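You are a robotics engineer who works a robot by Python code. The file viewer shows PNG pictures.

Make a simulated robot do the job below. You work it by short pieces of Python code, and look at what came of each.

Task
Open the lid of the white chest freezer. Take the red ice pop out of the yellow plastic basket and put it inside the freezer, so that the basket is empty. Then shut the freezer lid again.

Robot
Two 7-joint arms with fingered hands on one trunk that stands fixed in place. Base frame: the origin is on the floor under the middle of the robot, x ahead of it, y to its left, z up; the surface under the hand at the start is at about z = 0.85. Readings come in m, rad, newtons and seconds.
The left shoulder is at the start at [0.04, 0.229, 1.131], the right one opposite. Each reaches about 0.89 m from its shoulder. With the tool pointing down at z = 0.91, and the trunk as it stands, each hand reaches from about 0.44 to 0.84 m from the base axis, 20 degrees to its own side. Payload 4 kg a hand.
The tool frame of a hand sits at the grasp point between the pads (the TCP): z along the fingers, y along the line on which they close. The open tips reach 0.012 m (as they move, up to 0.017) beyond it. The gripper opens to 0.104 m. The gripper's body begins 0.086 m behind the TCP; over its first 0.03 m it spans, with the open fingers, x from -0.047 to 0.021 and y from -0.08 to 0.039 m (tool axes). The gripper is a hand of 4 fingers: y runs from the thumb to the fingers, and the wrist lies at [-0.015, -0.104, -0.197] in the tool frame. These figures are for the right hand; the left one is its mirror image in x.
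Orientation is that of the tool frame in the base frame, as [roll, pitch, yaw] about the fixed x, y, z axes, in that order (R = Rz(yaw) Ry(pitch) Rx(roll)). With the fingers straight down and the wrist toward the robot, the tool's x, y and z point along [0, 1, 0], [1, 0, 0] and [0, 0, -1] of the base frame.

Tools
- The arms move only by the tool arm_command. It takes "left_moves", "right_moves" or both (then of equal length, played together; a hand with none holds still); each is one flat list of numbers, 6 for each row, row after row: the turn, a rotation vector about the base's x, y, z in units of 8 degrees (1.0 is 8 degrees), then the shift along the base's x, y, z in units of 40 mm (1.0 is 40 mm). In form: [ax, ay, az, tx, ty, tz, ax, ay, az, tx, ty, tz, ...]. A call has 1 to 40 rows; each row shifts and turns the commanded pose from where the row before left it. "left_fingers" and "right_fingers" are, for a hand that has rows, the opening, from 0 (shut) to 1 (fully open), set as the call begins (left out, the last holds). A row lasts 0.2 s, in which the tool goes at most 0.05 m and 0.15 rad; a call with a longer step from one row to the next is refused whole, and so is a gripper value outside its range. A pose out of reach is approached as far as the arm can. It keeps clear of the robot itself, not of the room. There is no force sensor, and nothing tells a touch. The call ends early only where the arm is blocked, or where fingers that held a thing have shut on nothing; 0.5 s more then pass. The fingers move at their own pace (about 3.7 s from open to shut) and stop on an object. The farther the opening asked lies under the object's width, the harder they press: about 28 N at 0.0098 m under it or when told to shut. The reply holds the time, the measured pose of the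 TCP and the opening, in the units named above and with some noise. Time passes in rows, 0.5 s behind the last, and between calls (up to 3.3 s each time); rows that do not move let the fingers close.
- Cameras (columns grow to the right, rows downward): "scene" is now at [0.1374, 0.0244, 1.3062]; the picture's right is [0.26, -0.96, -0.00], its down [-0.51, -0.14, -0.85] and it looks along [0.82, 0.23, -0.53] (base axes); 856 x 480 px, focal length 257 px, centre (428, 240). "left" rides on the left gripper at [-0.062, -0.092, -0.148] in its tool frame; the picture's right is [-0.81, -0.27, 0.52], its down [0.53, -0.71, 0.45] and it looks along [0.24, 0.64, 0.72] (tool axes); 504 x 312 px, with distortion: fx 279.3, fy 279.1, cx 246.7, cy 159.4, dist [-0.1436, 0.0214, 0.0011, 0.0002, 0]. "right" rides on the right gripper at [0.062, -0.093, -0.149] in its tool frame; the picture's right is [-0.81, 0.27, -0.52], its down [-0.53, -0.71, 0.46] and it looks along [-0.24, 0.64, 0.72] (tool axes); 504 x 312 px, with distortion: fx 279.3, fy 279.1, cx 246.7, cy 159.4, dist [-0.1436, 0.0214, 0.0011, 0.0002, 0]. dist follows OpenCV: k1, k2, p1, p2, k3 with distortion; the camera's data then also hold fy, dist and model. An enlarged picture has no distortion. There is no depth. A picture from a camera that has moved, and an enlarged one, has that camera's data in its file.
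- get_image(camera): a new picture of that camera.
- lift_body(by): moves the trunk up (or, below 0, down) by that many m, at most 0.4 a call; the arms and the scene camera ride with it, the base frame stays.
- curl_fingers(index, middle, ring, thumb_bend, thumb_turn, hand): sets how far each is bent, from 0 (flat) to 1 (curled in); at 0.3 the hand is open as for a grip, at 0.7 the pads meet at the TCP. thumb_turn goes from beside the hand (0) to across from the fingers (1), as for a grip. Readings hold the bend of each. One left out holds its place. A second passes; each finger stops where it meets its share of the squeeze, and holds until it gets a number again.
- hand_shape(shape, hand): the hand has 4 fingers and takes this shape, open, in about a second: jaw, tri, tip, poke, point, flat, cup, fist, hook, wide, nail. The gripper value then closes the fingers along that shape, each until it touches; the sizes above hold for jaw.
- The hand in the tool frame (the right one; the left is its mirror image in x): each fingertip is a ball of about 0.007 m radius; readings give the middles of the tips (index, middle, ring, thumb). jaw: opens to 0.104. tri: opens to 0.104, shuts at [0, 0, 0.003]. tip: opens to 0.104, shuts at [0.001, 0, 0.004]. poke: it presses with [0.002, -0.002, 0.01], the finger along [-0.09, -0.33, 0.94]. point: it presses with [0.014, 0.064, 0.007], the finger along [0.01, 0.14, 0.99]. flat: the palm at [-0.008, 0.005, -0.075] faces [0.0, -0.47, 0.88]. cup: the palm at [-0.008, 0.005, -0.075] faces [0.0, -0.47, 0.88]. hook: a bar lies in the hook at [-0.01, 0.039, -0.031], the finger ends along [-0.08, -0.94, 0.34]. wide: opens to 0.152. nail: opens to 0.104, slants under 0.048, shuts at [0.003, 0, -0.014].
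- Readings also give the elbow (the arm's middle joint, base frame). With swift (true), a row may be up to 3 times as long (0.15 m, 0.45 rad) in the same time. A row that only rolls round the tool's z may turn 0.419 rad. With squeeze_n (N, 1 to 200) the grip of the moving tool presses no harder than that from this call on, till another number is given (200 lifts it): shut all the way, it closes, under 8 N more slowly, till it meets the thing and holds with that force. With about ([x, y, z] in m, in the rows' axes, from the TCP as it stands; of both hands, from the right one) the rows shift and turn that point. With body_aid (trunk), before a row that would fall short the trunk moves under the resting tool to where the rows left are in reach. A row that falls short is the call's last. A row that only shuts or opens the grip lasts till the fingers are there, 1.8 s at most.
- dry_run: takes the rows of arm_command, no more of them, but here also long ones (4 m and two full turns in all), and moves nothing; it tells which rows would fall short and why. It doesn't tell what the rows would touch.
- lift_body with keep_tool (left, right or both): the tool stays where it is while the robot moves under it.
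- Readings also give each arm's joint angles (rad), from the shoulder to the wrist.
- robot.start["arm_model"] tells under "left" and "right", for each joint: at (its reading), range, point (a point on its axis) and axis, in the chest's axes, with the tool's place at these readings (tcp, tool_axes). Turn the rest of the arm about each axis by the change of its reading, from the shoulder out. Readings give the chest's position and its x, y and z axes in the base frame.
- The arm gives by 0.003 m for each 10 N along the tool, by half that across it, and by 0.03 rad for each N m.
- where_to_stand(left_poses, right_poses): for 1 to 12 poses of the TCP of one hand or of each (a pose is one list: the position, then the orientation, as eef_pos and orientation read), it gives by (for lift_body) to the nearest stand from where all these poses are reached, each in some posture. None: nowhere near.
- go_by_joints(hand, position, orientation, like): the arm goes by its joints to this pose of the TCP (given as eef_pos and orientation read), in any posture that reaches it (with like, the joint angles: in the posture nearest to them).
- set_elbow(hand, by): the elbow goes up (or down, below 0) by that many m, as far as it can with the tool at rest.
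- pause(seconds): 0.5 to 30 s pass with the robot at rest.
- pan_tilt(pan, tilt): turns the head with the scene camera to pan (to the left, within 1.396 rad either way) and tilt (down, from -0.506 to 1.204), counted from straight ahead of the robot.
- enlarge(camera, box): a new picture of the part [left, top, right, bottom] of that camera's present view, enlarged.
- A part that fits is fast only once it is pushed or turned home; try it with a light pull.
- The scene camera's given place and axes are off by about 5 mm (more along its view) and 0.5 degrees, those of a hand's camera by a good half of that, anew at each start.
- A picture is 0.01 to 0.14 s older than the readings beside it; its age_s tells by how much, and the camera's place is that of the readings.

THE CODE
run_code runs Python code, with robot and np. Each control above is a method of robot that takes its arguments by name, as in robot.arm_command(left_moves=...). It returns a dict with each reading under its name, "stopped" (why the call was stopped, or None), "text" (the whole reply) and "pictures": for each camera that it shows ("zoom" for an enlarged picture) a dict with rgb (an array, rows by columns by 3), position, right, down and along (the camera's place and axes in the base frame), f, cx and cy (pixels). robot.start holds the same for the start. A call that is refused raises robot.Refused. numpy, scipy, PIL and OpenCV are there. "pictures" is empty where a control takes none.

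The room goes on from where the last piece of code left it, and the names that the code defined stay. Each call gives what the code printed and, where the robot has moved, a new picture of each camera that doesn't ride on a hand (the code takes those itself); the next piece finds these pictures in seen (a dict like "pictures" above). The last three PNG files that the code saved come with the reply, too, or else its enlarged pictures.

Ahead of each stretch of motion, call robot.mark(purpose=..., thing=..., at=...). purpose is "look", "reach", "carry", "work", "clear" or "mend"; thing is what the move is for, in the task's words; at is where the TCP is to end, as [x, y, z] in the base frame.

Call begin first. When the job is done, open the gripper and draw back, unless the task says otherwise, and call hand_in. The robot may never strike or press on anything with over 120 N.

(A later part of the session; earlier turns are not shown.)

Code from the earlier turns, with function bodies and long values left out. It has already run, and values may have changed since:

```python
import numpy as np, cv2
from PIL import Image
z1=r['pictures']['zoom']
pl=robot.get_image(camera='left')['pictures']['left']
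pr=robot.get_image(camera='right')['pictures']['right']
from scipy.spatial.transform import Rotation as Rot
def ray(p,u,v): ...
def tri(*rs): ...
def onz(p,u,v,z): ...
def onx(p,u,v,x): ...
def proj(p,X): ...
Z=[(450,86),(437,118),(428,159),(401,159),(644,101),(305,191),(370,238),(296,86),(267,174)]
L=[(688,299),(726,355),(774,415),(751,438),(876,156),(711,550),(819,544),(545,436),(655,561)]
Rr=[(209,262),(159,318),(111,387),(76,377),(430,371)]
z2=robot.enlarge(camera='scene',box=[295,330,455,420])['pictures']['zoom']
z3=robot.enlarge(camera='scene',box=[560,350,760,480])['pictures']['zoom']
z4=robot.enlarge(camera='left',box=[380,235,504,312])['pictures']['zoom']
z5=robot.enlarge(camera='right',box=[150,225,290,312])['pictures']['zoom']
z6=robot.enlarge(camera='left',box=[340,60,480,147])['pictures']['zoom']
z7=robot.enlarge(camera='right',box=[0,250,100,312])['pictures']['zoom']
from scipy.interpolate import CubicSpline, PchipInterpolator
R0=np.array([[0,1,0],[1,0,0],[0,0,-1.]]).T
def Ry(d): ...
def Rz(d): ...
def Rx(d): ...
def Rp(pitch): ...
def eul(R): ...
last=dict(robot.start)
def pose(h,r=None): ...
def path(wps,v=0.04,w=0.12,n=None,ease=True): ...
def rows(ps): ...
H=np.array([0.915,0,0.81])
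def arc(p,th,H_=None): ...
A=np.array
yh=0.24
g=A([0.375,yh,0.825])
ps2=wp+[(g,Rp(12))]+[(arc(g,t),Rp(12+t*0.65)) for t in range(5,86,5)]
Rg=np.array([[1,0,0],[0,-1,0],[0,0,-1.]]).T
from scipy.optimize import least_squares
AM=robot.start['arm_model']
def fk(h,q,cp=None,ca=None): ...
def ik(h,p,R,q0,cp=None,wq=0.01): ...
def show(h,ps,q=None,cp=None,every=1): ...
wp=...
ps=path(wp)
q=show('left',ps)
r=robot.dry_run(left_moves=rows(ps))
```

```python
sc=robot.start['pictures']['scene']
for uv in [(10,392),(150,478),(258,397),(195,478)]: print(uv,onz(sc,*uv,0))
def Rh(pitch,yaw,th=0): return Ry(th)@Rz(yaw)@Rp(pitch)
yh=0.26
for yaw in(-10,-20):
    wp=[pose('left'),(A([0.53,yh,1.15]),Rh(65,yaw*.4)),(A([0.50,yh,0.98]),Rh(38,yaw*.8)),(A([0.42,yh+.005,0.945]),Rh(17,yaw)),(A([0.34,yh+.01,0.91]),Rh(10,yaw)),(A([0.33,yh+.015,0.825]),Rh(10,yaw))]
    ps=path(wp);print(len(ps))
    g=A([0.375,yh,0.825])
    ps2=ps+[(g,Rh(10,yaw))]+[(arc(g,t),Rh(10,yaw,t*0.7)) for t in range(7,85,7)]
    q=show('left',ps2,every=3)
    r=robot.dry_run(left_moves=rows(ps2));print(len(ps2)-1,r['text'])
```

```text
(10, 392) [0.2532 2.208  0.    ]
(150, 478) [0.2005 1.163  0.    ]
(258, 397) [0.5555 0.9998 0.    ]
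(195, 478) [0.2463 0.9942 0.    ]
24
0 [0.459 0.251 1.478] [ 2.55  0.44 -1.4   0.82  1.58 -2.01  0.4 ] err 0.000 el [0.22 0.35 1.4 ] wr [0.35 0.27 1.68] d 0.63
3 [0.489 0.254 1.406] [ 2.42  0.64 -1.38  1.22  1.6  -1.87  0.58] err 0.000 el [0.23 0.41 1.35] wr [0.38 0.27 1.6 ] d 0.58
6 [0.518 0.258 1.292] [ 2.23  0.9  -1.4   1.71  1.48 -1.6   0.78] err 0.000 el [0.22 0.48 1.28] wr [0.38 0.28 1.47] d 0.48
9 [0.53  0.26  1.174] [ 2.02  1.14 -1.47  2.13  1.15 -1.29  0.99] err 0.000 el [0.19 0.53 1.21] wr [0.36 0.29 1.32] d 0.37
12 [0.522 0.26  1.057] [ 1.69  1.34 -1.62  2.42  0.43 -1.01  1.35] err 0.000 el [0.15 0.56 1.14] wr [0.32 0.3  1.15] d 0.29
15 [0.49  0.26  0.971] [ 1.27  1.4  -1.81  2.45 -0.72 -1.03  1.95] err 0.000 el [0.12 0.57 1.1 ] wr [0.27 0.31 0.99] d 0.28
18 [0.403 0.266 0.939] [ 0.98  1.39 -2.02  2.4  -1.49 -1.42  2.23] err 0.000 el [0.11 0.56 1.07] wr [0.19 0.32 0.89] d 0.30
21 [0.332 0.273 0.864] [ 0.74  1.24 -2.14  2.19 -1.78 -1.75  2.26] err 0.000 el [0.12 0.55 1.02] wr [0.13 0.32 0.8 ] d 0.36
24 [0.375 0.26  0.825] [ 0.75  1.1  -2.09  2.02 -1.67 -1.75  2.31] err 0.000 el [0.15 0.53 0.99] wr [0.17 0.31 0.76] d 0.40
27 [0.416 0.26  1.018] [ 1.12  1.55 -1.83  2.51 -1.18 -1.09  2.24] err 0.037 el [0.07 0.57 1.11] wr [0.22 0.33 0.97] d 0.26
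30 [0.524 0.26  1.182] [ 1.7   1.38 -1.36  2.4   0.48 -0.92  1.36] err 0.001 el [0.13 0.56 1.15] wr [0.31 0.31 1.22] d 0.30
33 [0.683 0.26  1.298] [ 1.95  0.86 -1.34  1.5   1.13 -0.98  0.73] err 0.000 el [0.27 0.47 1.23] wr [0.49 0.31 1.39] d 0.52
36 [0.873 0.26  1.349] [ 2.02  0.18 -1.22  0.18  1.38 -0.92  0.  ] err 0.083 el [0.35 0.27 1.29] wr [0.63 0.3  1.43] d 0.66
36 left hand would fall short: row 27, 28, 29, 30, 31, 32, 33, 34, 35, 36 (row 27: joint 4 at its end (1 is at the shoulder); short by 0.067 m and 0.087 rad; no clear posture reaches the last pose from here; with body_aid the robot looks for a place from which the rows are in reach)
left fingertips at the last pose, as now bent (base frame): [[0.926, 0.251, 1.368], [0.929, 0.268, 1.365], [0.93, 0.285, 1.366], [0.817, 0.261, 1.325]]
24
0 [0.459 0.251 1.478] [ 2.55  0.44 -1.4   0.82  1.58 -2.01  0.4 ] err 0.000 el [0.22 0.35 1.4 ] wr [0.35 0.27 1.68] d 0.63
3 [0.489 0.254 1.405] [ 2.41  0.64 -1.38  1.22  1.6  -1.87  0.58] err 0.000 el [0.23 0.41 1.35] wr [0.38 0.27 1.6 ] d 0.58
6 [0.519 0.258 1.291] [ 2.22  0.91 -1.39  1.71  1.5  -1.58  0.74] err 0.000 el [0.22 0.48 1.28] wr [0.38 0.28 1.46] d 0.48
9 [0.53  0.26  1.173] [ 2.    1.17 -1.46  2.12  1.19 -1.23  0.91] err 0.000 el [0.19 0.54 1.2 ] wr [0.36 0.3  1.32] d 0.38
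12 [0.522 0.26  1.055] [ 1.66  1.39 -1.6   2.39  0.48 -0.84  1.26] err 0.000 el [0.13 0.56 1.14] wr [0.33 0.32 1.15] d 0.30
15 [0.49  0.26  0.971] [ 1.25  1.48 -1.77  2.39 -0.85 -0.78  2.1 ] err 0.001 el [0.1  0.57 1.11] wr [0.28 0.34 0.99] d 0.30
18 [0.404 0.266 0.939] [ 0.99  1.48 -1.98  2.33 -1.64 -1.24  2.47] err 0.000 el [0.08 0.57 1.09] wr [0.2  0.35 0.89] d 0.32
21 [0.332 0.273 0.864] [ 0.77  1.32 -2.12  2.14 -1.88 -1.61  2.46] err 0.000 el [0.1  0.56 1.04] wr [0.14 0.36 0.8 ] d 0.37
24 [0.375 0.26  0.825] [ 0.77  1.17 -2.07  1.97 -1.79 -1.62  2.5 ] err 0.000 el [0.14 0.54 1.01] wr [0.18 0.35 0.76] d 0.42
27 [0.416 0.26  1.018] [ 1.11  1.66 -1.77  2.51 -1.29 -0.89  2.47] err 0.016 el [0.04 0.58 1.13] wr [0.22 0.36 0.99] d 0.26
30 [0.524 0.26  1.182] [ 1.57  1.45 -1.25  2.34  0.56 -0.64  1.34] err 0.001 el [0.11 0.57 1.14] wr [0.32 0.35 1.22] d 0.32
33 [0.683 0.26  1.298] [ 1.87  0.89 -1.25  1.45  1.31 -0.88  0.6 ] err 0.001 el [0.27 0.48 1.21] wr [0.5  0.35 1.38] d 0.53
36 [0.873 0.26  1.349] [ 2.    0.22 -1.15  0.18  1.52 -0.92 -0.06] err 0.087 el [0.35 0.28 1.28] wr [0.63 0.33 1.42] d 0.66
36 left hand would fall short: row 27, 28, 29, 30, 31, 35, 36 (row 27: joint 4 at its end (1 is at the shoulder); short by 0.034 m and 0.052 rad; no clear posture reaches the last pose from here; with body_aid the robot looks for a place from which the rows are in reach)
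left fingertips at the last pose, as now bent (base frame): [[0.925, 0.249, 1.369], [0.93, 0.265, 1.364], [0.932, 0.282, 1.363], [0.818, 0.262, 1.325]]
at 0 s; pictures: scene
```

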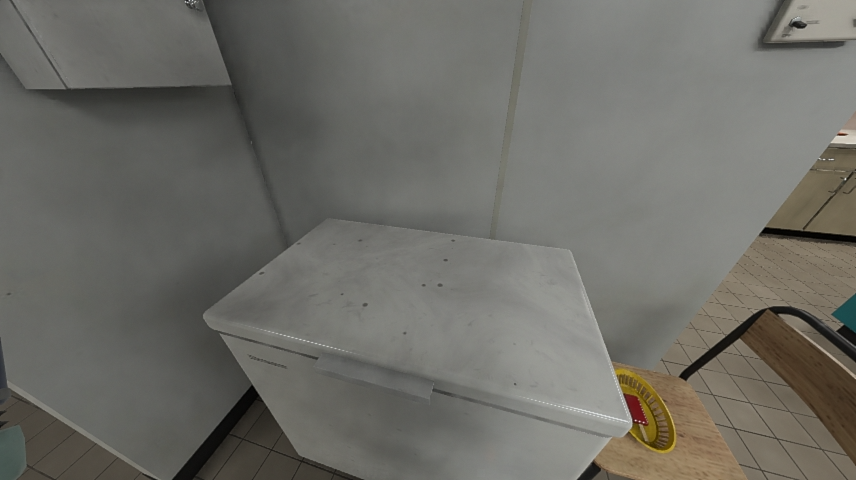

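```python
def upd(r,pr=True):
    for k,v in r.items():
        if k not in('pictures',): last[k]=v
    if pr: print('stopped:',r['stopped']);print(r['text'])
    return r
robot.mark(purpose='reach',thing='freezer lid handle',at=[0.375,0.26,0.825])
upd(robot.lift_body(by=0.15,keep_tool='both'))
for yaw in(-15,-20):
    wp=[pose('left'),(A([0.49,yh,1.2]),Rh(65,yaw*.4)),(A([0.42,yh,1.03]),Rh(35,yaw*.8)),(A([0.345,yh+.01,0.92]),Rh(15,yaw)),(A([0.33,yh+.015,0.825]),Rh(10,yaw))]
    ps=path(wp);print(len(ps))
    g=A([0.375,yh,0.825])
    ps2=ps+[(g,Rh(10,yaw))]+[(arc(g,t),Rh(10,yaw,t*0.7)) for t in range(5,86,5)]
    q=show('left',ps2,every=3)
    r=robot.dry_run(left_moves=rows(ps2));print(len(ps2)-1,r['text'])
```

```text
stopped: None
t: 2.9
left_eef_pos: [0.4596, 0.2513, 1.4769]
left_orientation: [-3.14, -0.002, 1.574]
left_finger_gap: 0.1038
left_shape: jaw
left_bend: [0.3, 0.3, 0.3, 0.3, 0.97]
left_fingertips: [[-0.0051, 0.0578, 0.0031], [0.0111, 0.0591, 0.0046], [0.0273, 0.0604, 0.0002], [-0.0006, -0.06, 0.0024]]
left_joint angles: [2.354, 0.841, -1.354, 1.642, 1.679, -1.874, 0.829]
left_elbow: [0.2158, 0.4681, 1.4642]
right_eef_pos: [0.5079, -0.1249, 1.4495]
right_orientation: [-3.141, 0.003, 1.569]
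right_finger_gap: 0.1038
right_shape: jaw
right_bend: [0.3, 0.3, 0.3, 0.3, 0.97]
right_fingertips: [[0.0058, 0.0585, 0.0028], [-0.0115, 0.0587, 0.0038], [-0.0282, 0.0581, -0.0003], [-0.0001, -0.0597, 0.0022]]
right_joint angles: [2.356, 0.562, -1.511, 1.559, -1.466, 1.702, -2.133]
right_elbow: [0.2583, -0.3846, 1.5005]
trunk travel left (down, up): [-0.486, 0.021]
chest position: [0.0171, 0.0008, 1.2816]
chest axes: [[0.9999, 0.0, -0.0135], [0.0, 1.0, 0.0], [0.0135, 0.0, 0.9999]]
head pan, tilt: [0.265, 0.543]
21
0 [0.46  0.251 1.477] [ 2.33  0.82 -1.37  1.6   1.66 -1.85  0.8 ] err 0.000 el [0.22 0.46 1.46] wr [0.36 0.27 1.67] d 0.50
3 [0.478 0.255 1.402] [ 2.21  0.97 -1.4   1.86  1.56 -1.67  0.87] err 0.000 el [0.22 0.5  1.42] wr [0.36 0.27 1.59] d 0.44
6 [0.489 0.259 1.286] [ 2.    1.2  -1.48  2.23  1.25 -1.36  1.01] err 0.000 el [0.18 0.54 1.35] wr [0.34 0.28 1.45] d 0.35
9 [0.487 0.26  1.17 ] [ 1.69  1.4  -1.65  2.49  0.53 -1.03  1.3 ] err 0.000 el [0.13 0.56 1.29] wr [0.3  0.3  1.29] d 0.27
12 [0.44  0.26  1.065] [ 1.22  1.48 -1.95  2.51 -0.79 -0.99  1.96] err 0.001 el [0.09 0.57 1.25] wr [0.23 0.32 1.12] d 0.26
15 [0.374 0.265 0.97 ] [ 0.85  1.24 -2.15  2.15 -1.59 -1.5   2.36] err 0.000 el [0.13 0.55 1.18] wr [0.16 0.33 0.95] d 0.37
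18 [0.333 0.273 0.864] [ 0.57  0.92 -2.13  1.6  -1.72 -1.9   2.53] err 0.000 el [0.15 0.49 1.08] wr [0.13 0.34 0.8 ] d 0.50
21 [0.375 0.26  0.825] [ 0.55  0.78 -2.08  1.37 -1.63 -1.88  2.64] err 0.000 el [0.17 0.45 1.05] wr [0.17 0.33 0.76] d 0.55
24 [0.397 0.26  0.964] [ 0.84  1.18 -2.1   2.07 -1.57 -1.51  2.44] err 0.000 el [0.15 0.54 1.17] wr [0.19 0.33 0.93] d 0.39
27 [0.455 0.26  1.093] [ 1.16  1.47 -1.91  2.43 -1.08 -1.01  2.26] err 0.000 el [0.1  0.57 1.25] wr [0.24 0.33 1.1 ] d 0.29
30 [0.544 0.26  1.202] [ 1.57  1.41 -1.7   2.35 -0.09 -0.7   1.77] err 0.001 el [0.13 0.57 1.28] wr [0.34 0.33 1.25] d 0.31
33 [0.658 0.26  1.285] [ 1.92  1.1  -1.76  1.87  0.74 -0.61  1.24] err 0.001 el [0.21 0.52 1.34] wr [0.46 0.33 1.37] d 0.44
36 [0.79  0.26  1.335] [ 1.9   0.66 -1.66  1.04  1.54 -0.67  0.44] err 0.001 el [0.32 0.42 1.37] wr [0.61 0.33 1.45] d 0.60
38 [0.883 0.26  1.349] [ 1.84  0.22 -1.45  0.19  1.78 -0.8  -0.11] err 0.046 el [0.37 0.28 1.38] wr [0.67 0.32 1.46] d 0.66
38 left hand would fall short: row 10, 11, 12, 13, 14, 15, 16, 17, 31, 32, 33, 34, 35, 36, 37, 38 (row 10: joint 4 at its end (1 is at the shoulder); short by 0.029 m and 0.087 rad; no clear posture reaches the last pose from here; with body_aid the robot looks for a place from which the rows are in reach)
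left fingertips at the last pose, as now bent (base frame): [[0.935, 0.25, 1.37], [0.938, 0.266, 1.365], [0.94, 0.284, 1.366], [0.826, 0.261, 1.327]]
21
0 [0.46  0.251 1.477] [ 2.33  0.82 -1.37  1.6   1.66 -1.85  0.8 ] err 0.000 el [0.22 0.46 1.46] wr [0.36 0.27 1.67] d 0.50
3 [0.478 0.255 1.402] [ 2.21  0.97 -1.39  1.86  1.56 -1.67  0.86] err 0.000 el [0.22 0.5  1.42] wr [0.36 0.27 1.59] d 0.44
6 [0.489 0.259 1.286] [ 2.    1.21 -1.47  2.23  1.26 -1.34  0.99] err 0.000 el [0.18 0.54 1.35] wr [0.34 0.29 1.45] d 0.35
9 [0.487 0.26  1.17 ] [ 1.68  1.42 -1.65  2.48  0.55 -0.97  1.26] err 0.000 el [0.12 0.57 1.29] wr [0.3  0.3  1.29] d 0.27
12 [0.44  0.26  1.065] [ 1.24  1.51 -1.95  2.49 -0.84 -0.88  2.01] err 0.001 el [0.08 0.57 1.26] wr [0.23 0.33 1.12] d 0.27
15 [0.374 0.265 0.97 ] [ 0.88  1.28 -2.16  2.12 -1.65 -1.43  2.44] err 0.000 el [0.13 0.55 1.19] wr [0.17 0.35 0.95] d 0.38
18 [0.333 0.273 0.864] [ 0.59  0.94 -2.15  1.58 -1.77 -1.86  2.6 ] err 0.000 el [0.15 0.49 1.09] wr [0.14 0.36 0.8 ] d 0.51
21 [0.375 0.26  0.825] [ 0.57  0.79 -2.09  1.34 -1.68 -1.86  2.71] err 0.000 el [0.17 0.46 1.05] wr [0.18 0.35 0.76] d 0.56
24 [0.397 0.26  0.964] [ 0.87  1.21 -2.11  2.04 -1.64 -1.46  2.54] err 0.000 el [0.14 0.54 1.18] wr [0.19 0.35 0.93] d 0.40
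27 [0.455 0.26  1.093] [ 1.18  1.5  -1.92  2.39 -1.19 -0.91  2.41] err 0.000 el [0.09 0.57 1.25] wr [0.25 0.35 1.1 ] d 0.30
30 [0.544 0.26  1.202] [ 1.59  1.44 -1.72  2.31 -0.15 -0.56  1.86] err 0.001 el [0.12 0.57 1.28] wr [0.34 0.35 1.24] d 0.32
33 [0.658 0.26  1.285] [ 2.02  1.11 -1.91  1.84  0.79 -0.45  1.26] err 0.001 el [0.21 0.53 1.35] wr [0.47 0.35 1.36] d 0.45
36 [0.79  0.26  1.335] [ 1.92  0.66 -1.71  1.    1.76 -0.61  0.3 ] err 0.001 el [0.32 0.42 1.38] wr [0.62 0.35 1.45] d 0.61
38 [0.883 0.26  1.349] [ 1.84  0.25 -1.52  0.19  1.96 -0.8  -0.17] err 0.049 el [0.37 0.28 1.37] wr [0.67 0.33 1.46] d 0.66
38 left hand would fall short: row 10, 11, 12, 13, 14, 15, 16, 32, 33, 34, 35, 36, 37, 38 (row 10: joint 4 at its end (1 is at the shoulder); short by 0.019 m and 0.052 rad; no clear posture reaches the last pose from here; with body_aid the robot looks for a place from which the rows are in reach)
left fingertips at the last pose, as now bent (base frame): [[0.934, 0.249, 1.37], [0.939, 0.265, 1.365], [0.941, 0.282, 1.364], [0.826, 0.262, 1.327]]
at 3 s; pictures: scene
```

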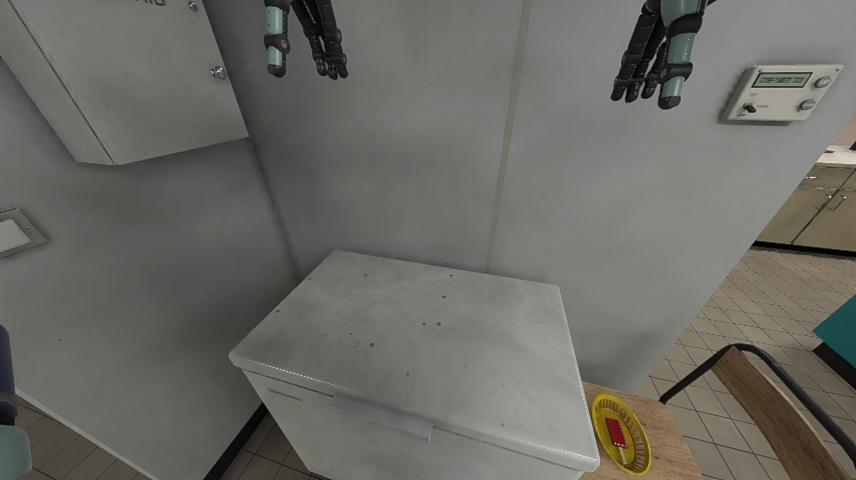

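```python
sc2=seen['scene'];print({k:v for k,v in sc2.items() if k!='rgb'})
for yaw,k,p0 in((-12,0.8,12),(-15,0.7,10),(-15,0.85,12),(-15,1.0,10),(-20,0.9,12)):
    wp=[pose('left'),(A([0.525,yh,1.2]),Rh(62,yaw*.5)),(A([0.46,yh,1.03]),Rh(32,yaw*.9)),(A([0.35,yh+.01,0.925]),Rh(p0+3,yaw)),(A([0.33,yh+.015,0.825]),Rh(p0,yaw))]
    ps=path(wp)
    g=A([0.375,yh,0.825])
    ps2=ps+[(g,Rh(p0,yaw))]+[(arc(g,t),Rh(p0,yaw,t*k)) for t in range(5,81,5)]
    r=robot.dry_run(left_moves=rows(ps2));print(yaw,k,p0,len(ps),len(ps2)-1,r['text'].split('\n')[0])
y2=robot.enlarge(camera='scene',box=[305,365,465,455])['pictures']['zoom']
y3=robot.enlarge(camera='scene',box=[545,385,714,480])['pictures']['zoom']
im=sc2['rgb'].copy();im=cv2.resize(im[:160],None,fx=2,fy=2)
for h in('left','right'):
    p,R=pose(h)
    for f in last[h+'_fingertips']:
        u=proj(sc2,p+R@A(f))*2;cv2.circle(im,(int(u[0]),int(u[1])),2,(255,0,0),-1)
Image.fromarray(y2['rgb']).save('a.png');Image.fromarray(y3['rgb']).save('b.png');Image.fromarray(im).save('c.png')
```

```text
{'position': array([0.1395, 0.0244, 1.4571]), 'right': array([ 0.2628, -0.9648, -0.0036]), 'down': array([-0.5103, -0.1358, -0.8492]), 'along': array([ 0.8189,  0.225 , -0.528 ]), 'f': 257.4, 'cx': 428.0, 'cy': 240.0, 'age_s': 0.027}
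-12 0.8 12 22 38 left hand would fall short: row 38 (row 38: the arm is stretched; short by 0.024 m and 0.035 rad; no clear posture reaches the last pose from here; it does with the tool turned by [0.332, -0.384, 0.157] rad about the base axes; with body_aid the robot looks for a place from which the rows are in reach)
-15 0.7 10 22 38 every row is in reach
-15 0.85 12 22 38 left hand would fall short: row 38 (row 38: the arm is stretched; short by 0.036 m and 0.052 rad; no clear posture reaches the last pose from here; it does with the tool turned by [-0.052, -0.506, 0.122] rad about the base axes; with body_aid the robot looks for a place from which the rows are in reach)
-15 1.0 10 22 38 left hand would fall short: row 37, 38 (row 37: the arm is stretched; short by 0.013 m and 0.017 rad; no clear posture reaches the last pose from here; with body_aid the robot looks for a place from which the rows are in reach)
-20 0.9 12 22 38 left hand would fall short: row 38 (row 38: the arm is stretched; short by 0.048 m and 0.07 rad; no clear posture reaches the last pose from here; with body_aid the robot looks for a place from which the rows are in reach)
at 3 s; pictures: scene, a.png, b.png, c.png
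```

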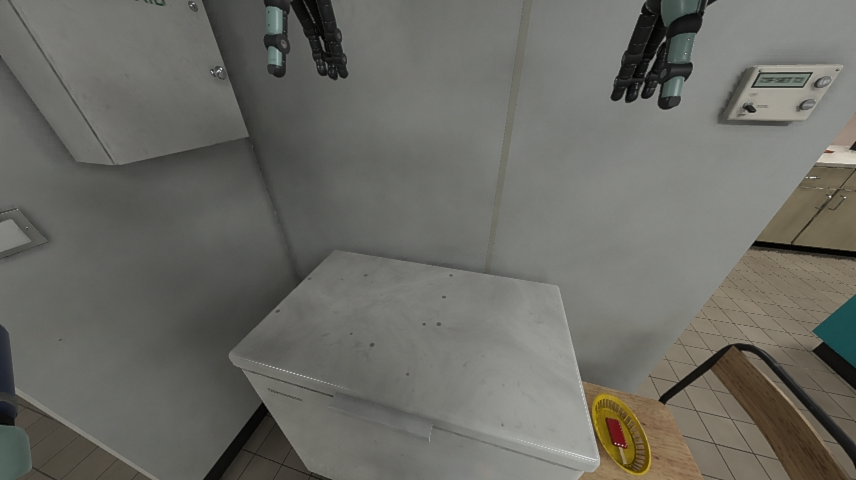

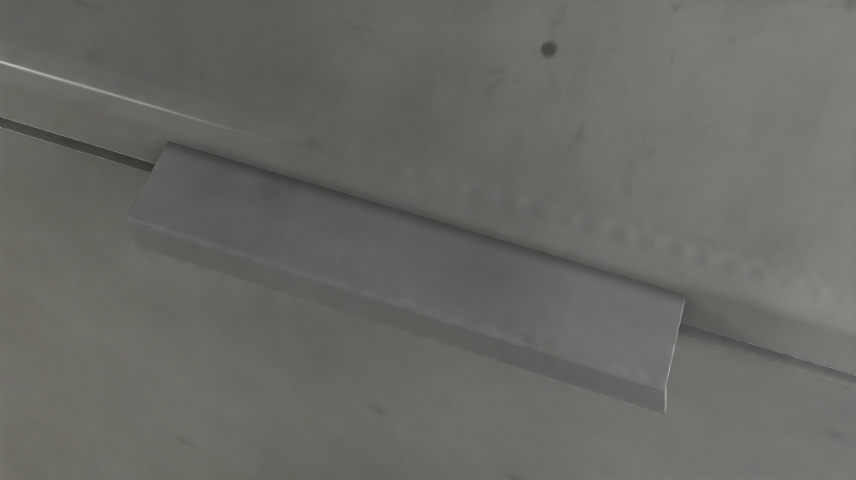

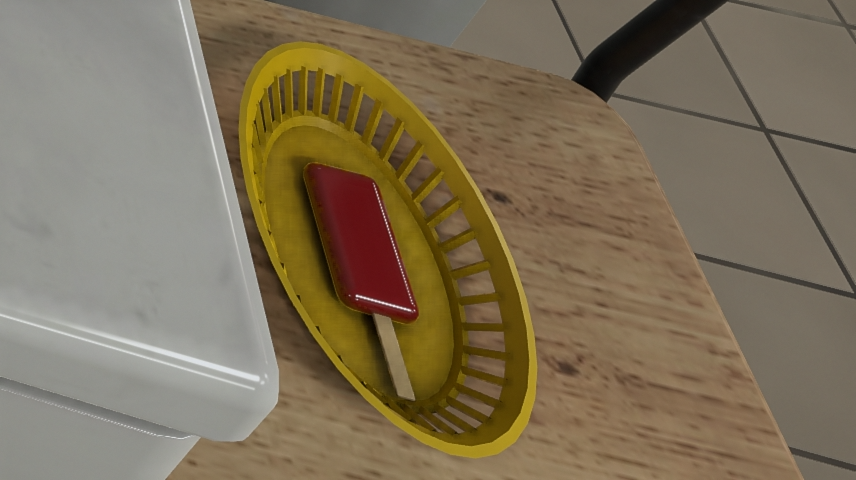

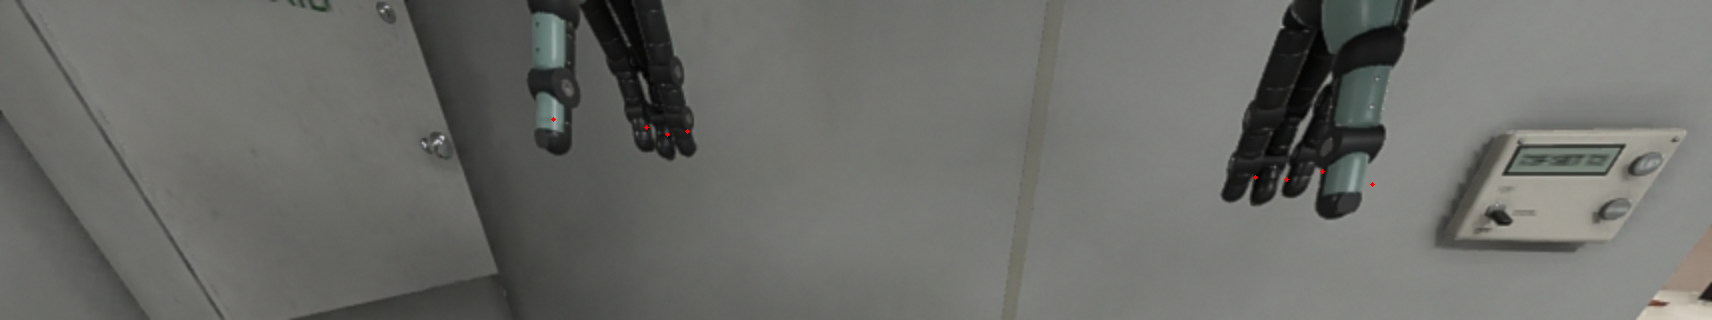

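```python
f1=robot.enlarge(camera='scene',box=[235,15,378,95])['pictures']['zoom']
f2=robot.enlarge(camera='scene',box=[580,40,723,120])['pictures']['zoom']
for n,z,h in(('a',f1,'left'),('b',f2,'right')):
    im=(255*(z['rgb']/255.)**0.6).astype(np.uint8).copy();p,R=pose(h)
    for f in last[h+'_fingertips']:
        u=proj(z,p+R@A(f));cv2.circle(im,(int(u[0]),int(u[1])),2,(255,0,0),-1);print(u)
    Image.fromarray(im).save(n+'.png')
```

```text
[650.3913 305.7526]
[591.8987 314.8007]
[529.7545 293.1438]
[248.5911 268.6926]
[287.0087 293.5221]
[379.9156 299.1085]
[484.8617 275.9491]
[636.5268 312.2488]
at 3 s; pictures: a.png, b.png
```

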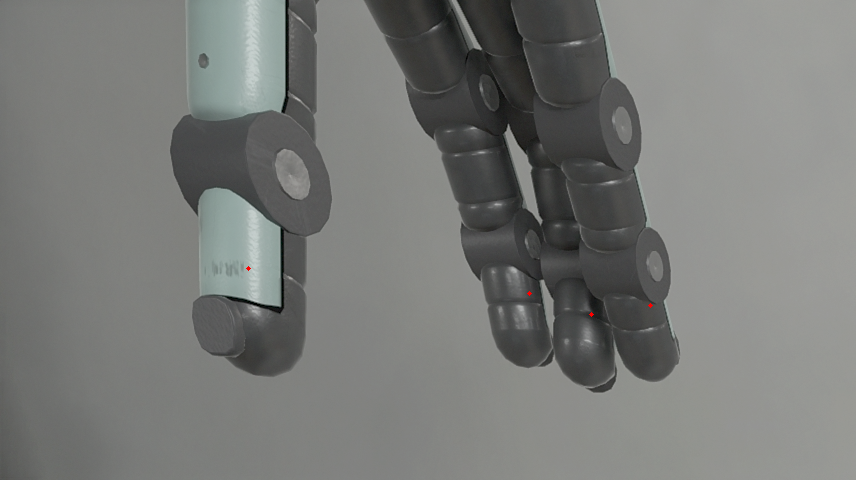

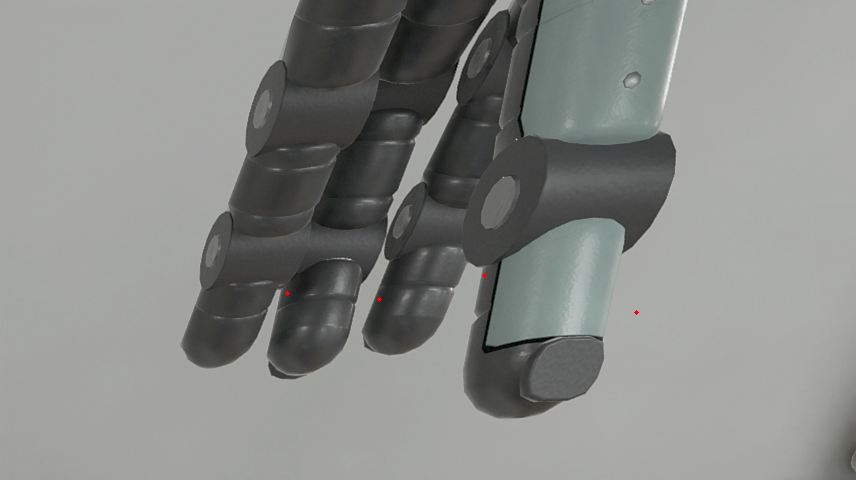

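```python
def cor(p,c):
    B=np.c_[p['right'],p['down'],p['along']]
    q=dict(p);q['position']=A(p['position'])+B@c[:3]
    B2=B@cv2.Rodrigues(A(c[3:6],float))[0];q['right'],q['down'],q['along']=B2.T
    return q
known=[]
for z,h,uvs in((f1,'left',[(645,349),(583,357),(520,336),(260,330)]),(f2,'right',[(222,335),(311,343),(405,322),(522,370)])):
    p,R=pose(h)
    for f,uv in zip(last[h+'_fingertips'],uvs): known.append((0,z,uv,p+R@A(f),0.002))
tracks={}
for i in range(len(Z)):
    if i==4: continue
    t=[(0,z1,Z[i]),(1,pl,(L[i][0]/2,L[i][1]/2))]
    if i<5:t.append((2,pr,(Rr[i][0]/2,Rr[i][1]/2)))
    tracks['s%d'%i]=t
tracks['s6']=[(0,z2,(587,17)),(1,z4,(107,126)),(0,y2,(548,49))]
tracks['s9']=[(0,z1,(552,322)),(1,z4,(494,58)),(2,z7,(721/2,564/2))]
tracks['hbr']=[(0,z2,(742,271)),(1,z4,(294,184)),(0,y2,(684,295))]
tracks['hfr']=[(0,z2,(720,367)),(1,z4,(334,235)),(0,y2,(666,390))]
tracks['hlr']=[(0,z2,(720,401)),(0,y2,(665,412))]
tracks['hfl']=[(0,z2,(101,193)),(0,y2,(127,219))]
tracks['knot1']=[(0,z3,(444,186)),(0,y3,(500,197))]
tracks['knot2']=[(0,z3,(507,316)),(0,y3,(565,368))]
tracks['popFL']=[(0,y3,(308,165)),(2,z5,(402/2,420/2))]
tracks['stick']=[(0,z3,(387,339)),(0,y3,(415,400))]
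def bundle():
    names=list(tracks);X0=[tri(*[ray(p,*uv) for _,p,uv in tracks[n]])[0] for n in names]
    sig=np.r_[[.005,.005,.01]+[.009]*3,[.003,.003,.005]+[.005]*3,[.003,.003,.005]+[.005]*3]
    def f(x):
        C=x[:18].reshape(3,6);X=x[18:].reshape(-1,3);res=list(x[:18]/sig)
        for c,p,uv,P,s_ in known:
            o,d=ray(cor(p,C[c]),*uv);res+=list(np.cross(P-o,d)/s_)
        for n,P in zip(names,X):
            for c,p,uv in tracks[n]:
                o,d=ray(cor(p,C[c]),*uv);res+=list(np.cross(P-o,d)/(0.0006+0.002*np.linalg.norm(P-o)))
        zs=A([P[2] for n,P in zip(names,X) if n[0]=='s' and n[1].isdigit()]);res+=list((zs-zs.mean())/0.001)
        return res
    s=least_squares(f,np.r_[np.zeros(18),np.ravel(X0)])
    print('cost',s.cost,len(s.fun));C=s.x[:18].reshape(3,6);print(C)
    D=dict(zip(names,s.x[18:].reshape(-1,3)))
    for n in D:print(n,D[n])
    return C,D
C,D=bundle()
zt=D['s6'][2]
for n,uv in dict(BL=(243,49),BR=(644,101),FL=(38,208),FR=(744,388)).items(): print(n,onz(cor(z1,C[0]),*uv,zt-0.004))
print(onx(cor(z2,C[0]),720,401,D['hfr'][0]),onx(cor(z2,C[0]),739,311,D['hbr'][0]))
print('hinge',tri(ray(cor(z6,C[1]),170,169),ray(cor(pr,C[2]),354/2,311/2)))
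```

```text
cost 3.0856621570964546 177
[[ 0.0034 -0.0022 -0.0112  0.001   0.004   0.0019]
 [ 0.0009 -0.0018  0.0015  0.003   0.0014 -0.0024]
 [-0.0003 -0.0002 -0.0006  0.0004 -0.0012  0.0016]]
s0 [0.8686 0.1299 0.8515]
s1 [0.7519 0.1319 0.8516]
s2 [0.6388 0.1234 0.8516]
s3 [0.6271 0.1653 0.8516]
s5 [0.5231 0.2832 0.8517]
s6 [0.4696 0.1629 0.8516]
s7 [0.7876 0.436  0.8516]
s8 [0.5415 0.3565 0.8516]
s9 [ 0.4173 -0.0646  0.8516]
hbr [0.3957 0.08   0.8329]
hfr [0.3629 0.0795 0.8312]
hlr [0.3643 0.0799 0.8065]
hfl [0.3634 0.3184 0.8313]
knot1 [ 0.7285 -0.587   0.4572]
knot2 [ 0.6293 -0.5842  0.4608]
popFL [ 0.7089 -0.4617  0.4702]
stick [ 0.5843 -0.4847  0.4687]
BL [0.9137 0.6446 0.8476]
BR [ 0.9155 -0.2482  0.8476]
FL [0.4    0.6393 0.8476]
FR [ 0.4011 -0.2435  0.8476]
[0.3629 0.0795 0.8096] [0.3957 0.0809 0.8064]
hinge (array([ 0.9378, -0.0897,  0.8346]), [0.0044, 0.0044])
at 3 s; pictures: none, as the robot has not moved
```

```python
yaw=-15;p0=10;yh=0.25
H=A([0.927,0,0.805])
wp=[pose('left'),(A([0.53,yh+.005,1.2]),Rh(62,yaw*.5)),(A([0.462,yh+.005,1.03]),Rh(32,yaw*.9)),(A([0.35,yh+.01,0.92]),Rh(p0+3,yaw)),(A([0.332,yh+.012,0.82]),Rh(p0,yaw))]
ps=path(wp)
t=robot.dry_run(left_moves=rows(ps))['text'];print(t)
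def cams(h,name):
    p=robot.get_image(camera=h)['pictures'][h];Image.fromarray(p['rgb']).resize((1008,624),Image.BICUBIC).save(name);return p
if 'every row' in t:
    robot.mark(purpose='reach',thing='freezer lid handle',at=[0.332,yh+.012,0.82])
    upd(robot.arm_command(left_moves=rows(ps),left_fingers=0.55))
    pl2=cams('left','a.png')
    y4=robot.enlarge(camera='scene',box=[260,350,490,480])['pictures']['zoom'];Image.fromarray(y4['rgb']).save('b.png')
```

```text
every row is in reach
left fingertips at the last pose, as now bent (base frame): [[0.341, 0.252, 0.878], [0.346, 0.268, 0.879], [0.347, 0.286, 0.881], [0.322, 0.263, 0.763]]
stopped: None
t: 7.8
left_eef_pos: [0.3327, 0.2611, 0.8199]
left_orientation: [1.747, 0.005, 1.305]
left_finger_gap: 0.0571
left_shape: jaw
left_bend: [0.48, 0.48, 0.48, 0.48, 1.0]
left_fingertips: [[-0.0063, 0.0357, 0.004], [0.0119, 0.0361, 0.0041], [0.0268, 0.0373, 0.0002], [-0.0003, -0.0361, 0.003]]
left_joint angles: [0.305, 0.843, -1.817, 1.401, -1.836, -1.84, 2.613]
left_elbow: [0.109, 0.4702, 1.041]
right_eef_pos: [0.5081, -0.1251, 1.4517]
right_orientation: [3.141, 0.003, 1.571]
right_finger_gap: 0.1038
right_shape: jaw
right_bend: [0.3, 0.3, 0.3, 0.3, 0.97]
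right_fingertips: [[0.0058, 0.0585, 0.0028], [-0.0115, 0.0587, 0.0038], [-0.0282, 0.0581, -0.0003], [-0.0001, -0.0597, 0.0022]]
right_joint angles: [2.358, 0.56, -1.511, 1.555, -1.464, 1.702, -2.135]
right_elbow: [0.2569, -0.3901, 1.5018]
left joints allow a turn about the tool's z of: [2.094, -0.524]
trunk travel left (down, up): [-0.486, 0.021]
chest position: [0.0169, 0.0008, 1.2818]
chest axes: [[0.9999, -0.0001, -0.0134], [0.0001, 1.0, 0.0], [0.0134, 0.0, 0.9999]]
head pan, tilt: [0.265, 0.543]
at 8 s; pictures: scene, a.png, b.png
```

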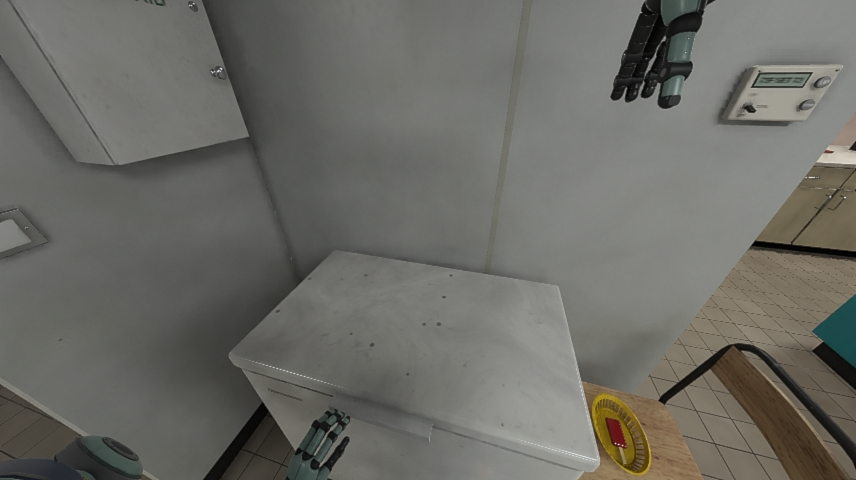

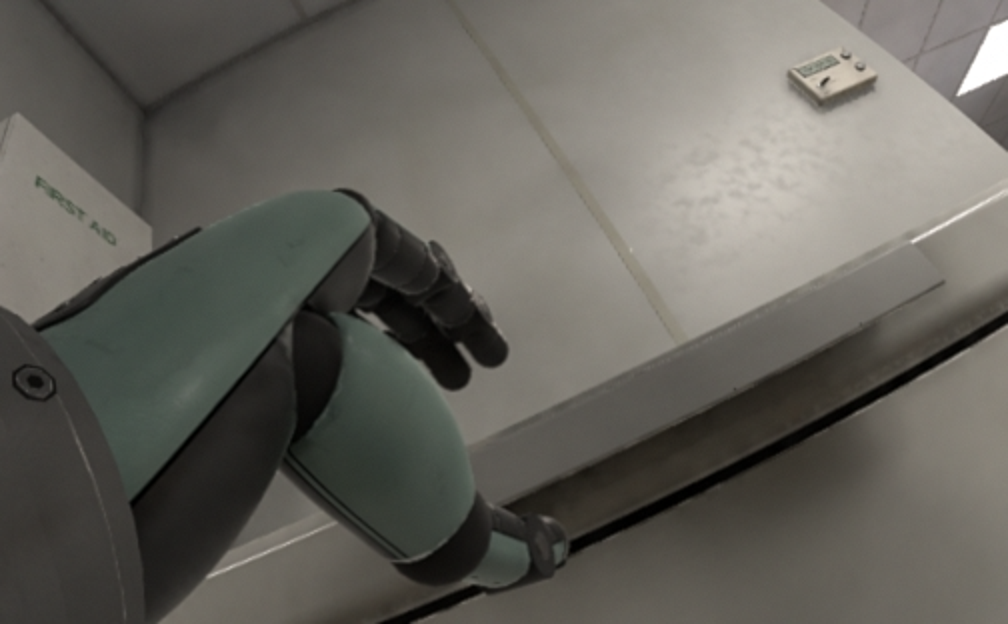

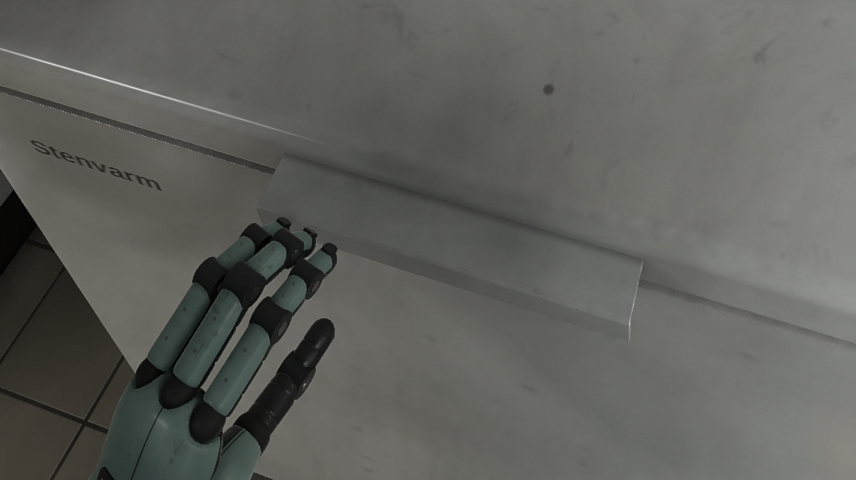

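```python
tracks['hfr'].append((1,pl2,(907/2,240/2)));tracks['hlr'].append((1,pl2,(944/2,281/2)))
p,R=pose('left');known.append((0,y4,(322,332),p+R@A(last['left_fingertips'][3]),0.002))
C,D=bundle()
c=cor(pl2,C[1]);xf=D['hfr'][0]
print('lip bottom',onx(c,600/2,460/2,xf),'top',onx(c,560/2,410/2,xf))
print('lid bottom',onx(c,700/2,482/2,D['hbr'][0]+.008),'body top',onx(c,705/2,492/2,D['hbr'][0]+.005))
g=A([0.376,yh,0.820]);R=Rh(p0,yaw)
for f in [[-0.0063,0.018,0.004],[0.0119,0.018,0.0041],[0.0268,0.018,0.0002],[0,-0.018,0.003]]: print(g+R@A(f))
for f in last['left_fingertips']: print(g+R@A(f))
```

```text
cost 3.208361039550063 186
[[ 0.0036 -0.002  -0.011   0.0016  0.0041  0.0013]
 [ 0.0008 -0.0022  0.0016  0.0034  0.0008 -0.0025]
 [-0.0001 -0.0004 -0.0003  0.0008 -0.0007  0.0018]]
s0 [0.8702 0.1299 0.8508]
s1 [0.7533 0.1319 0.8509]
s2 [0.64   0.1233 0.8508]
s3 [0.6283 0.1653 0.8509]
s5 [0.5241 0.2834 0.851 ]
s6 [0.4705 0.1629 0.8509]
s7 [0.7891 0.4364 0.8508]
s8 [0.5425 0.3568 0.8509]
s9 [ 0.4182 -0.065   0.8508]
hbr [0.3966 0.0798 0.8319]
hfr [0.3641 0.0795 0.8293]
hlr [0.3645 0.0794 0.8071]
hfl [0.3638 0.3182 0.831 ]
knot1 [ 0.7298 -0.5879  0.4569]
knot2 [ 0.6305 -0.5851  0.4603]
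popFL [ 0.7101 -0.4623  0.4699]
stick [ 0.5856 -0.4856  0.468 ]
lip bottom [0.3641 0.2338 0.8058] top [0.3641 0.239  0.8297]
lid bottom [0.4046 0.1984 0.7886] body top [0.4016 0.1992 0.7837]
[0.3812 0.2421 0.837 ]
[0.386  0.2596 0.837 ]
[0.3861 0.275  0.8377]
[0.3758 0.25   0.8018]
[0.3842 0.2413 0.8545]
[0.389  0.2588 0.8548]
[0.3894 0.2742 0.8567]
[0.3727 0.2506 0.7839]
at 8 s; pictures: none, as the robot has not moved
```

```python
cmd={'left':ps[-1],'right':pose('right')}
g=A([0.375,yh,0.818])
ps=path([cmd['left'],(g,Rh(p0,yaw))],n=4)
robot.mark(purpose='reach',thing='freezer lid handle',at=g.tolist())
def brief(r,h):
    upd(r,False);print('stopped:',r['stopped'],'t',r['t'],'chest',r['chest position'])
    for k in r:
        if k.startswith(h): print(' ',k,r[k])
brief(robot.arm_command(left_moves=rows(ps)),'left');cmd['left']=ps[-1]
brief(robot.arm_command(left_moves=[0]*6,left_fingers=0.0),'left')
pl3=cams('left','a.png')
y5=robot.enlarge(camera='scene',box=[260,350,490,480])['pictures']['zoom'];Image.fromarray(y5['rgb']).save('b.png')
y6=robot.enlarge(camera='left',box=[200,170,360,280])['pictures']['zoom'];Image.fromarray((255*(y6['rgb']/255.)**0.6).astype(np.uint8)).resize((1008,693)).save('c.png')
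```

```text
stopped: None t 9.5 chest [0.017, 0.0008, 1.2818]
  left_eef_pos [0.373, 0.2489, 0.8197]
  left_orientation [1.74, 0.001, 1.304]
  left_finger_gap 0.0571
  left_shape jaw
  left_bend [0.48, 0.48, 0.48, 0.48, 1.0]
  left_fingertips [[-0.0063, 0.0357, 0.004], [0.0119, 0.0361, 0.0041], [0.0268, 0.0373, 0.0002], [-0.0003, -0.0361, 0.003]]
  left_joint angles [0.356, 0.805, -1.784, 1.368, -1.808, -1.772, 2.632]
  left_elbow [0.1244, 0.4551, 1.0351]
  left joints allow a turn about the tool's z of [2.094, -0.524]
stopped: None t 11.8 chest [0.0172, 0.001, 1.2817]
  left_eef_pos [0.3744, 0.2486, 0.8201]
  left_orientation [1.728, -0.002, 1.311]
  left_finger_gap 0.0164
  left_shape jaw
  left_bend [0.64, 0.64, 0.65, 0.62, 1.0]
  left_fingertips [[-0.0089, 0.0139, 0.004], [0.0111, 0.0152, 0.0028], [0.0276, 0.0148, -0.0002], [-0.0009, -0.0167, 0.0029]]
  left_joint angles [0.358, 0.801, -1.782, 1.361, -1.812, -1.78, 2.632]
  left_elbow [0.1244, 0.4551, 1.0351]
  left joints allow a turn about the tool's z of [2.094, -0.524]
at 12 s; pictures: scene, a.png, b.png, c.png
```

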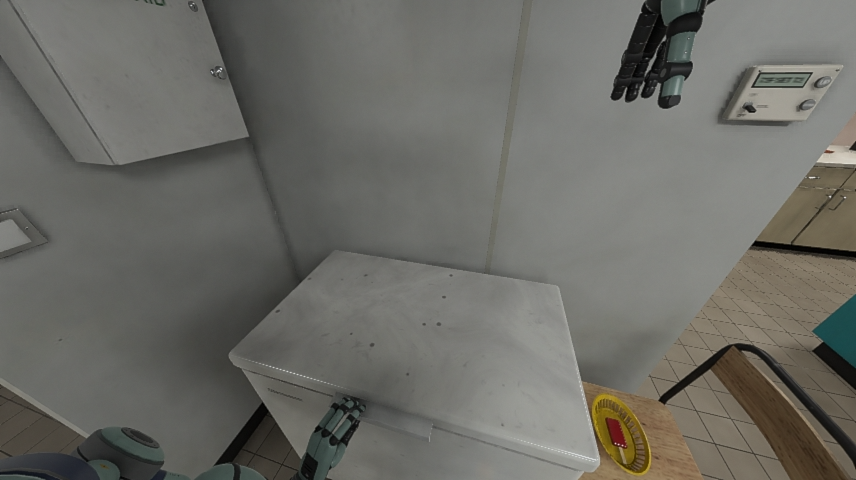

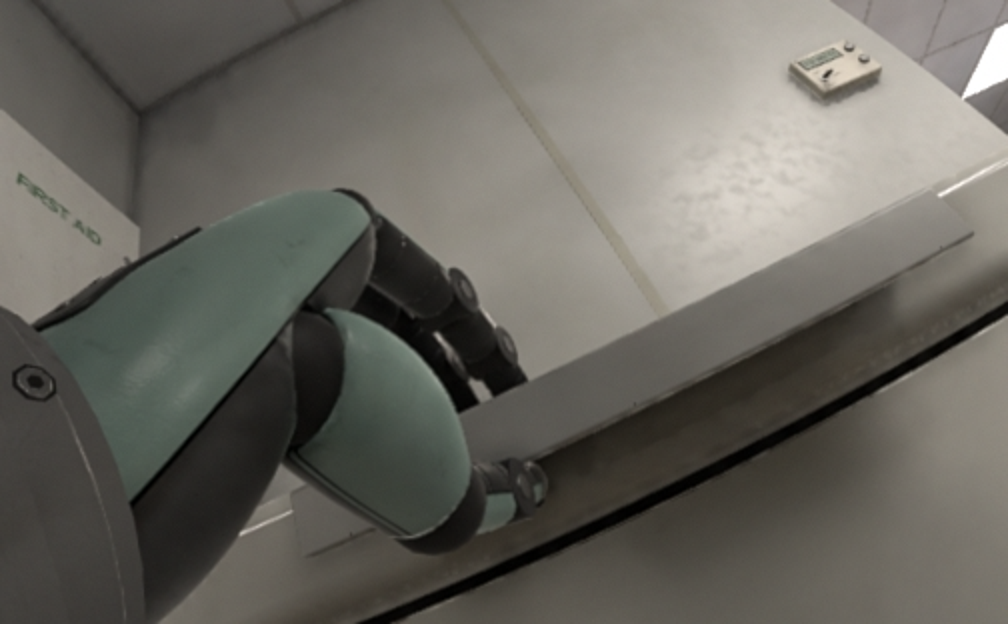

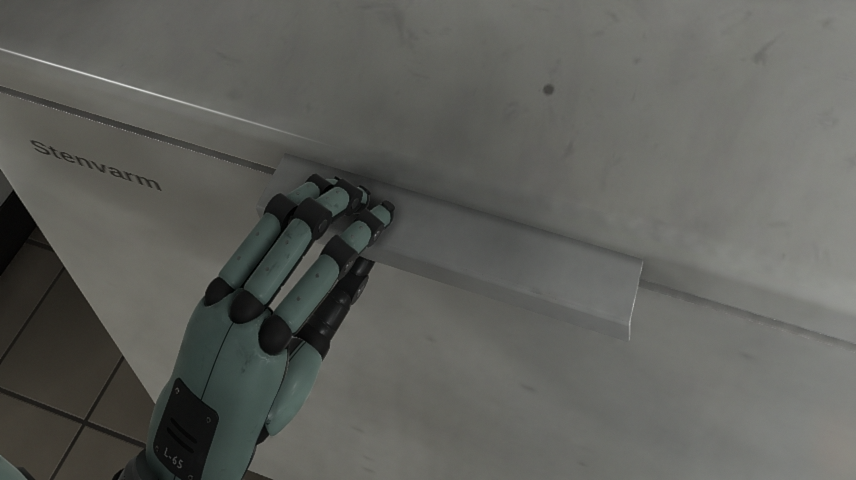

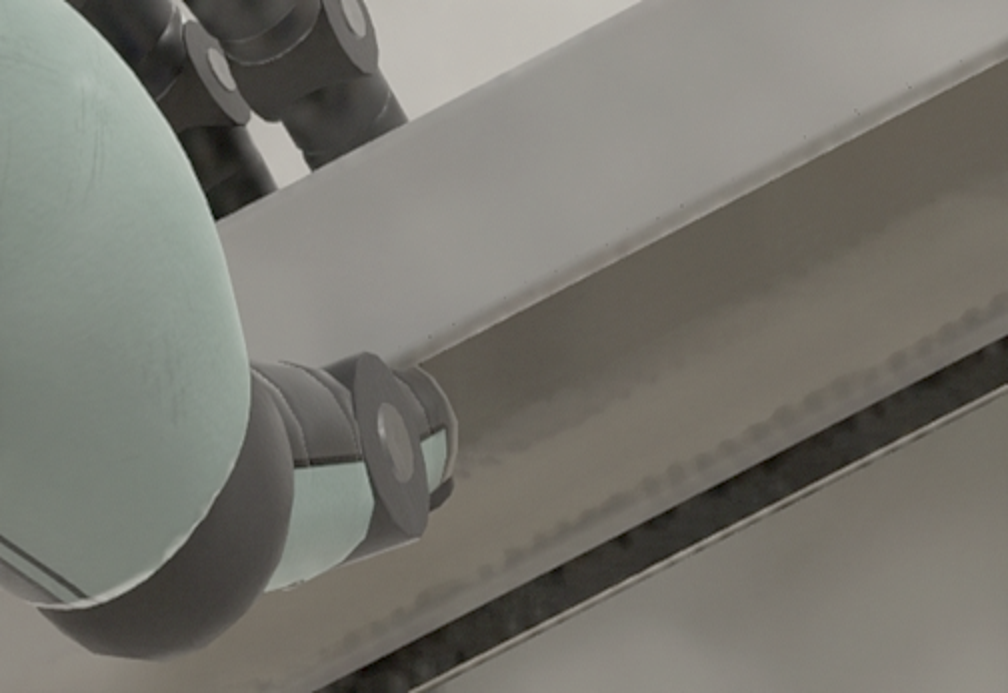

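```python
H=A([0.927,0,0.797]);K=0.72
def lp(t): return (arc(g,t),Rh(p0,yaw,t*K))
ths=[0,0.8,2,3.5,5.5,8,11,14,17,20,22.5,24]
ps=[lp(t) for t in ths]
robot.mark(purpose='work',thing='freezer lid',at=ps[-1][0].tolist())
brief(robot.arm_command(left_moves=rows(ps)),'left');cmd['left']=ps[-1];print(ps[-1][0],eul(ps[-1][1]))
pl4=cams('left','a.png');pr4=cams('right','b.png')
y7=robot.enlarge(camera='scene',box=[150,170,703,480])['pictures']['zoom'];Image.fromarray(y7['rgb']).save('c.png')
```

```text
stopped: None t 14.5 chest [0.0188, 0.0002, 1.2816]
  left_eef_pos [0.4296, 0.2474, 1.0409]
  left_orientation [2.035, 0.074, 1.314]
  left_finger_gap 0.0153
  left_shape jaw
  left_bend [0.66, 0.66, 0.67, 0.62, 1.0]
  left_fingertips [[-0.0037, 0.0122, 0.004], [0.0113, 0.0135, 0.0037], [0.0271, 0.0128, -0.0004], [0.0, -0.0184, 0.0019]]
  left_joint angles [0.674, 1.391, -1.665, 2.367, -1.382, -1.175, 2.299]
  left_elbow [0.0958, 0.5624, 1.2064]
  left joints allow a turn about the tool's z of [1.396, -1.047]
[0.4313 0.25   1.0407] [2.0372 0.077  1.3203]
at 15 s; pictures: scene, a.png, b.png, c.png
```

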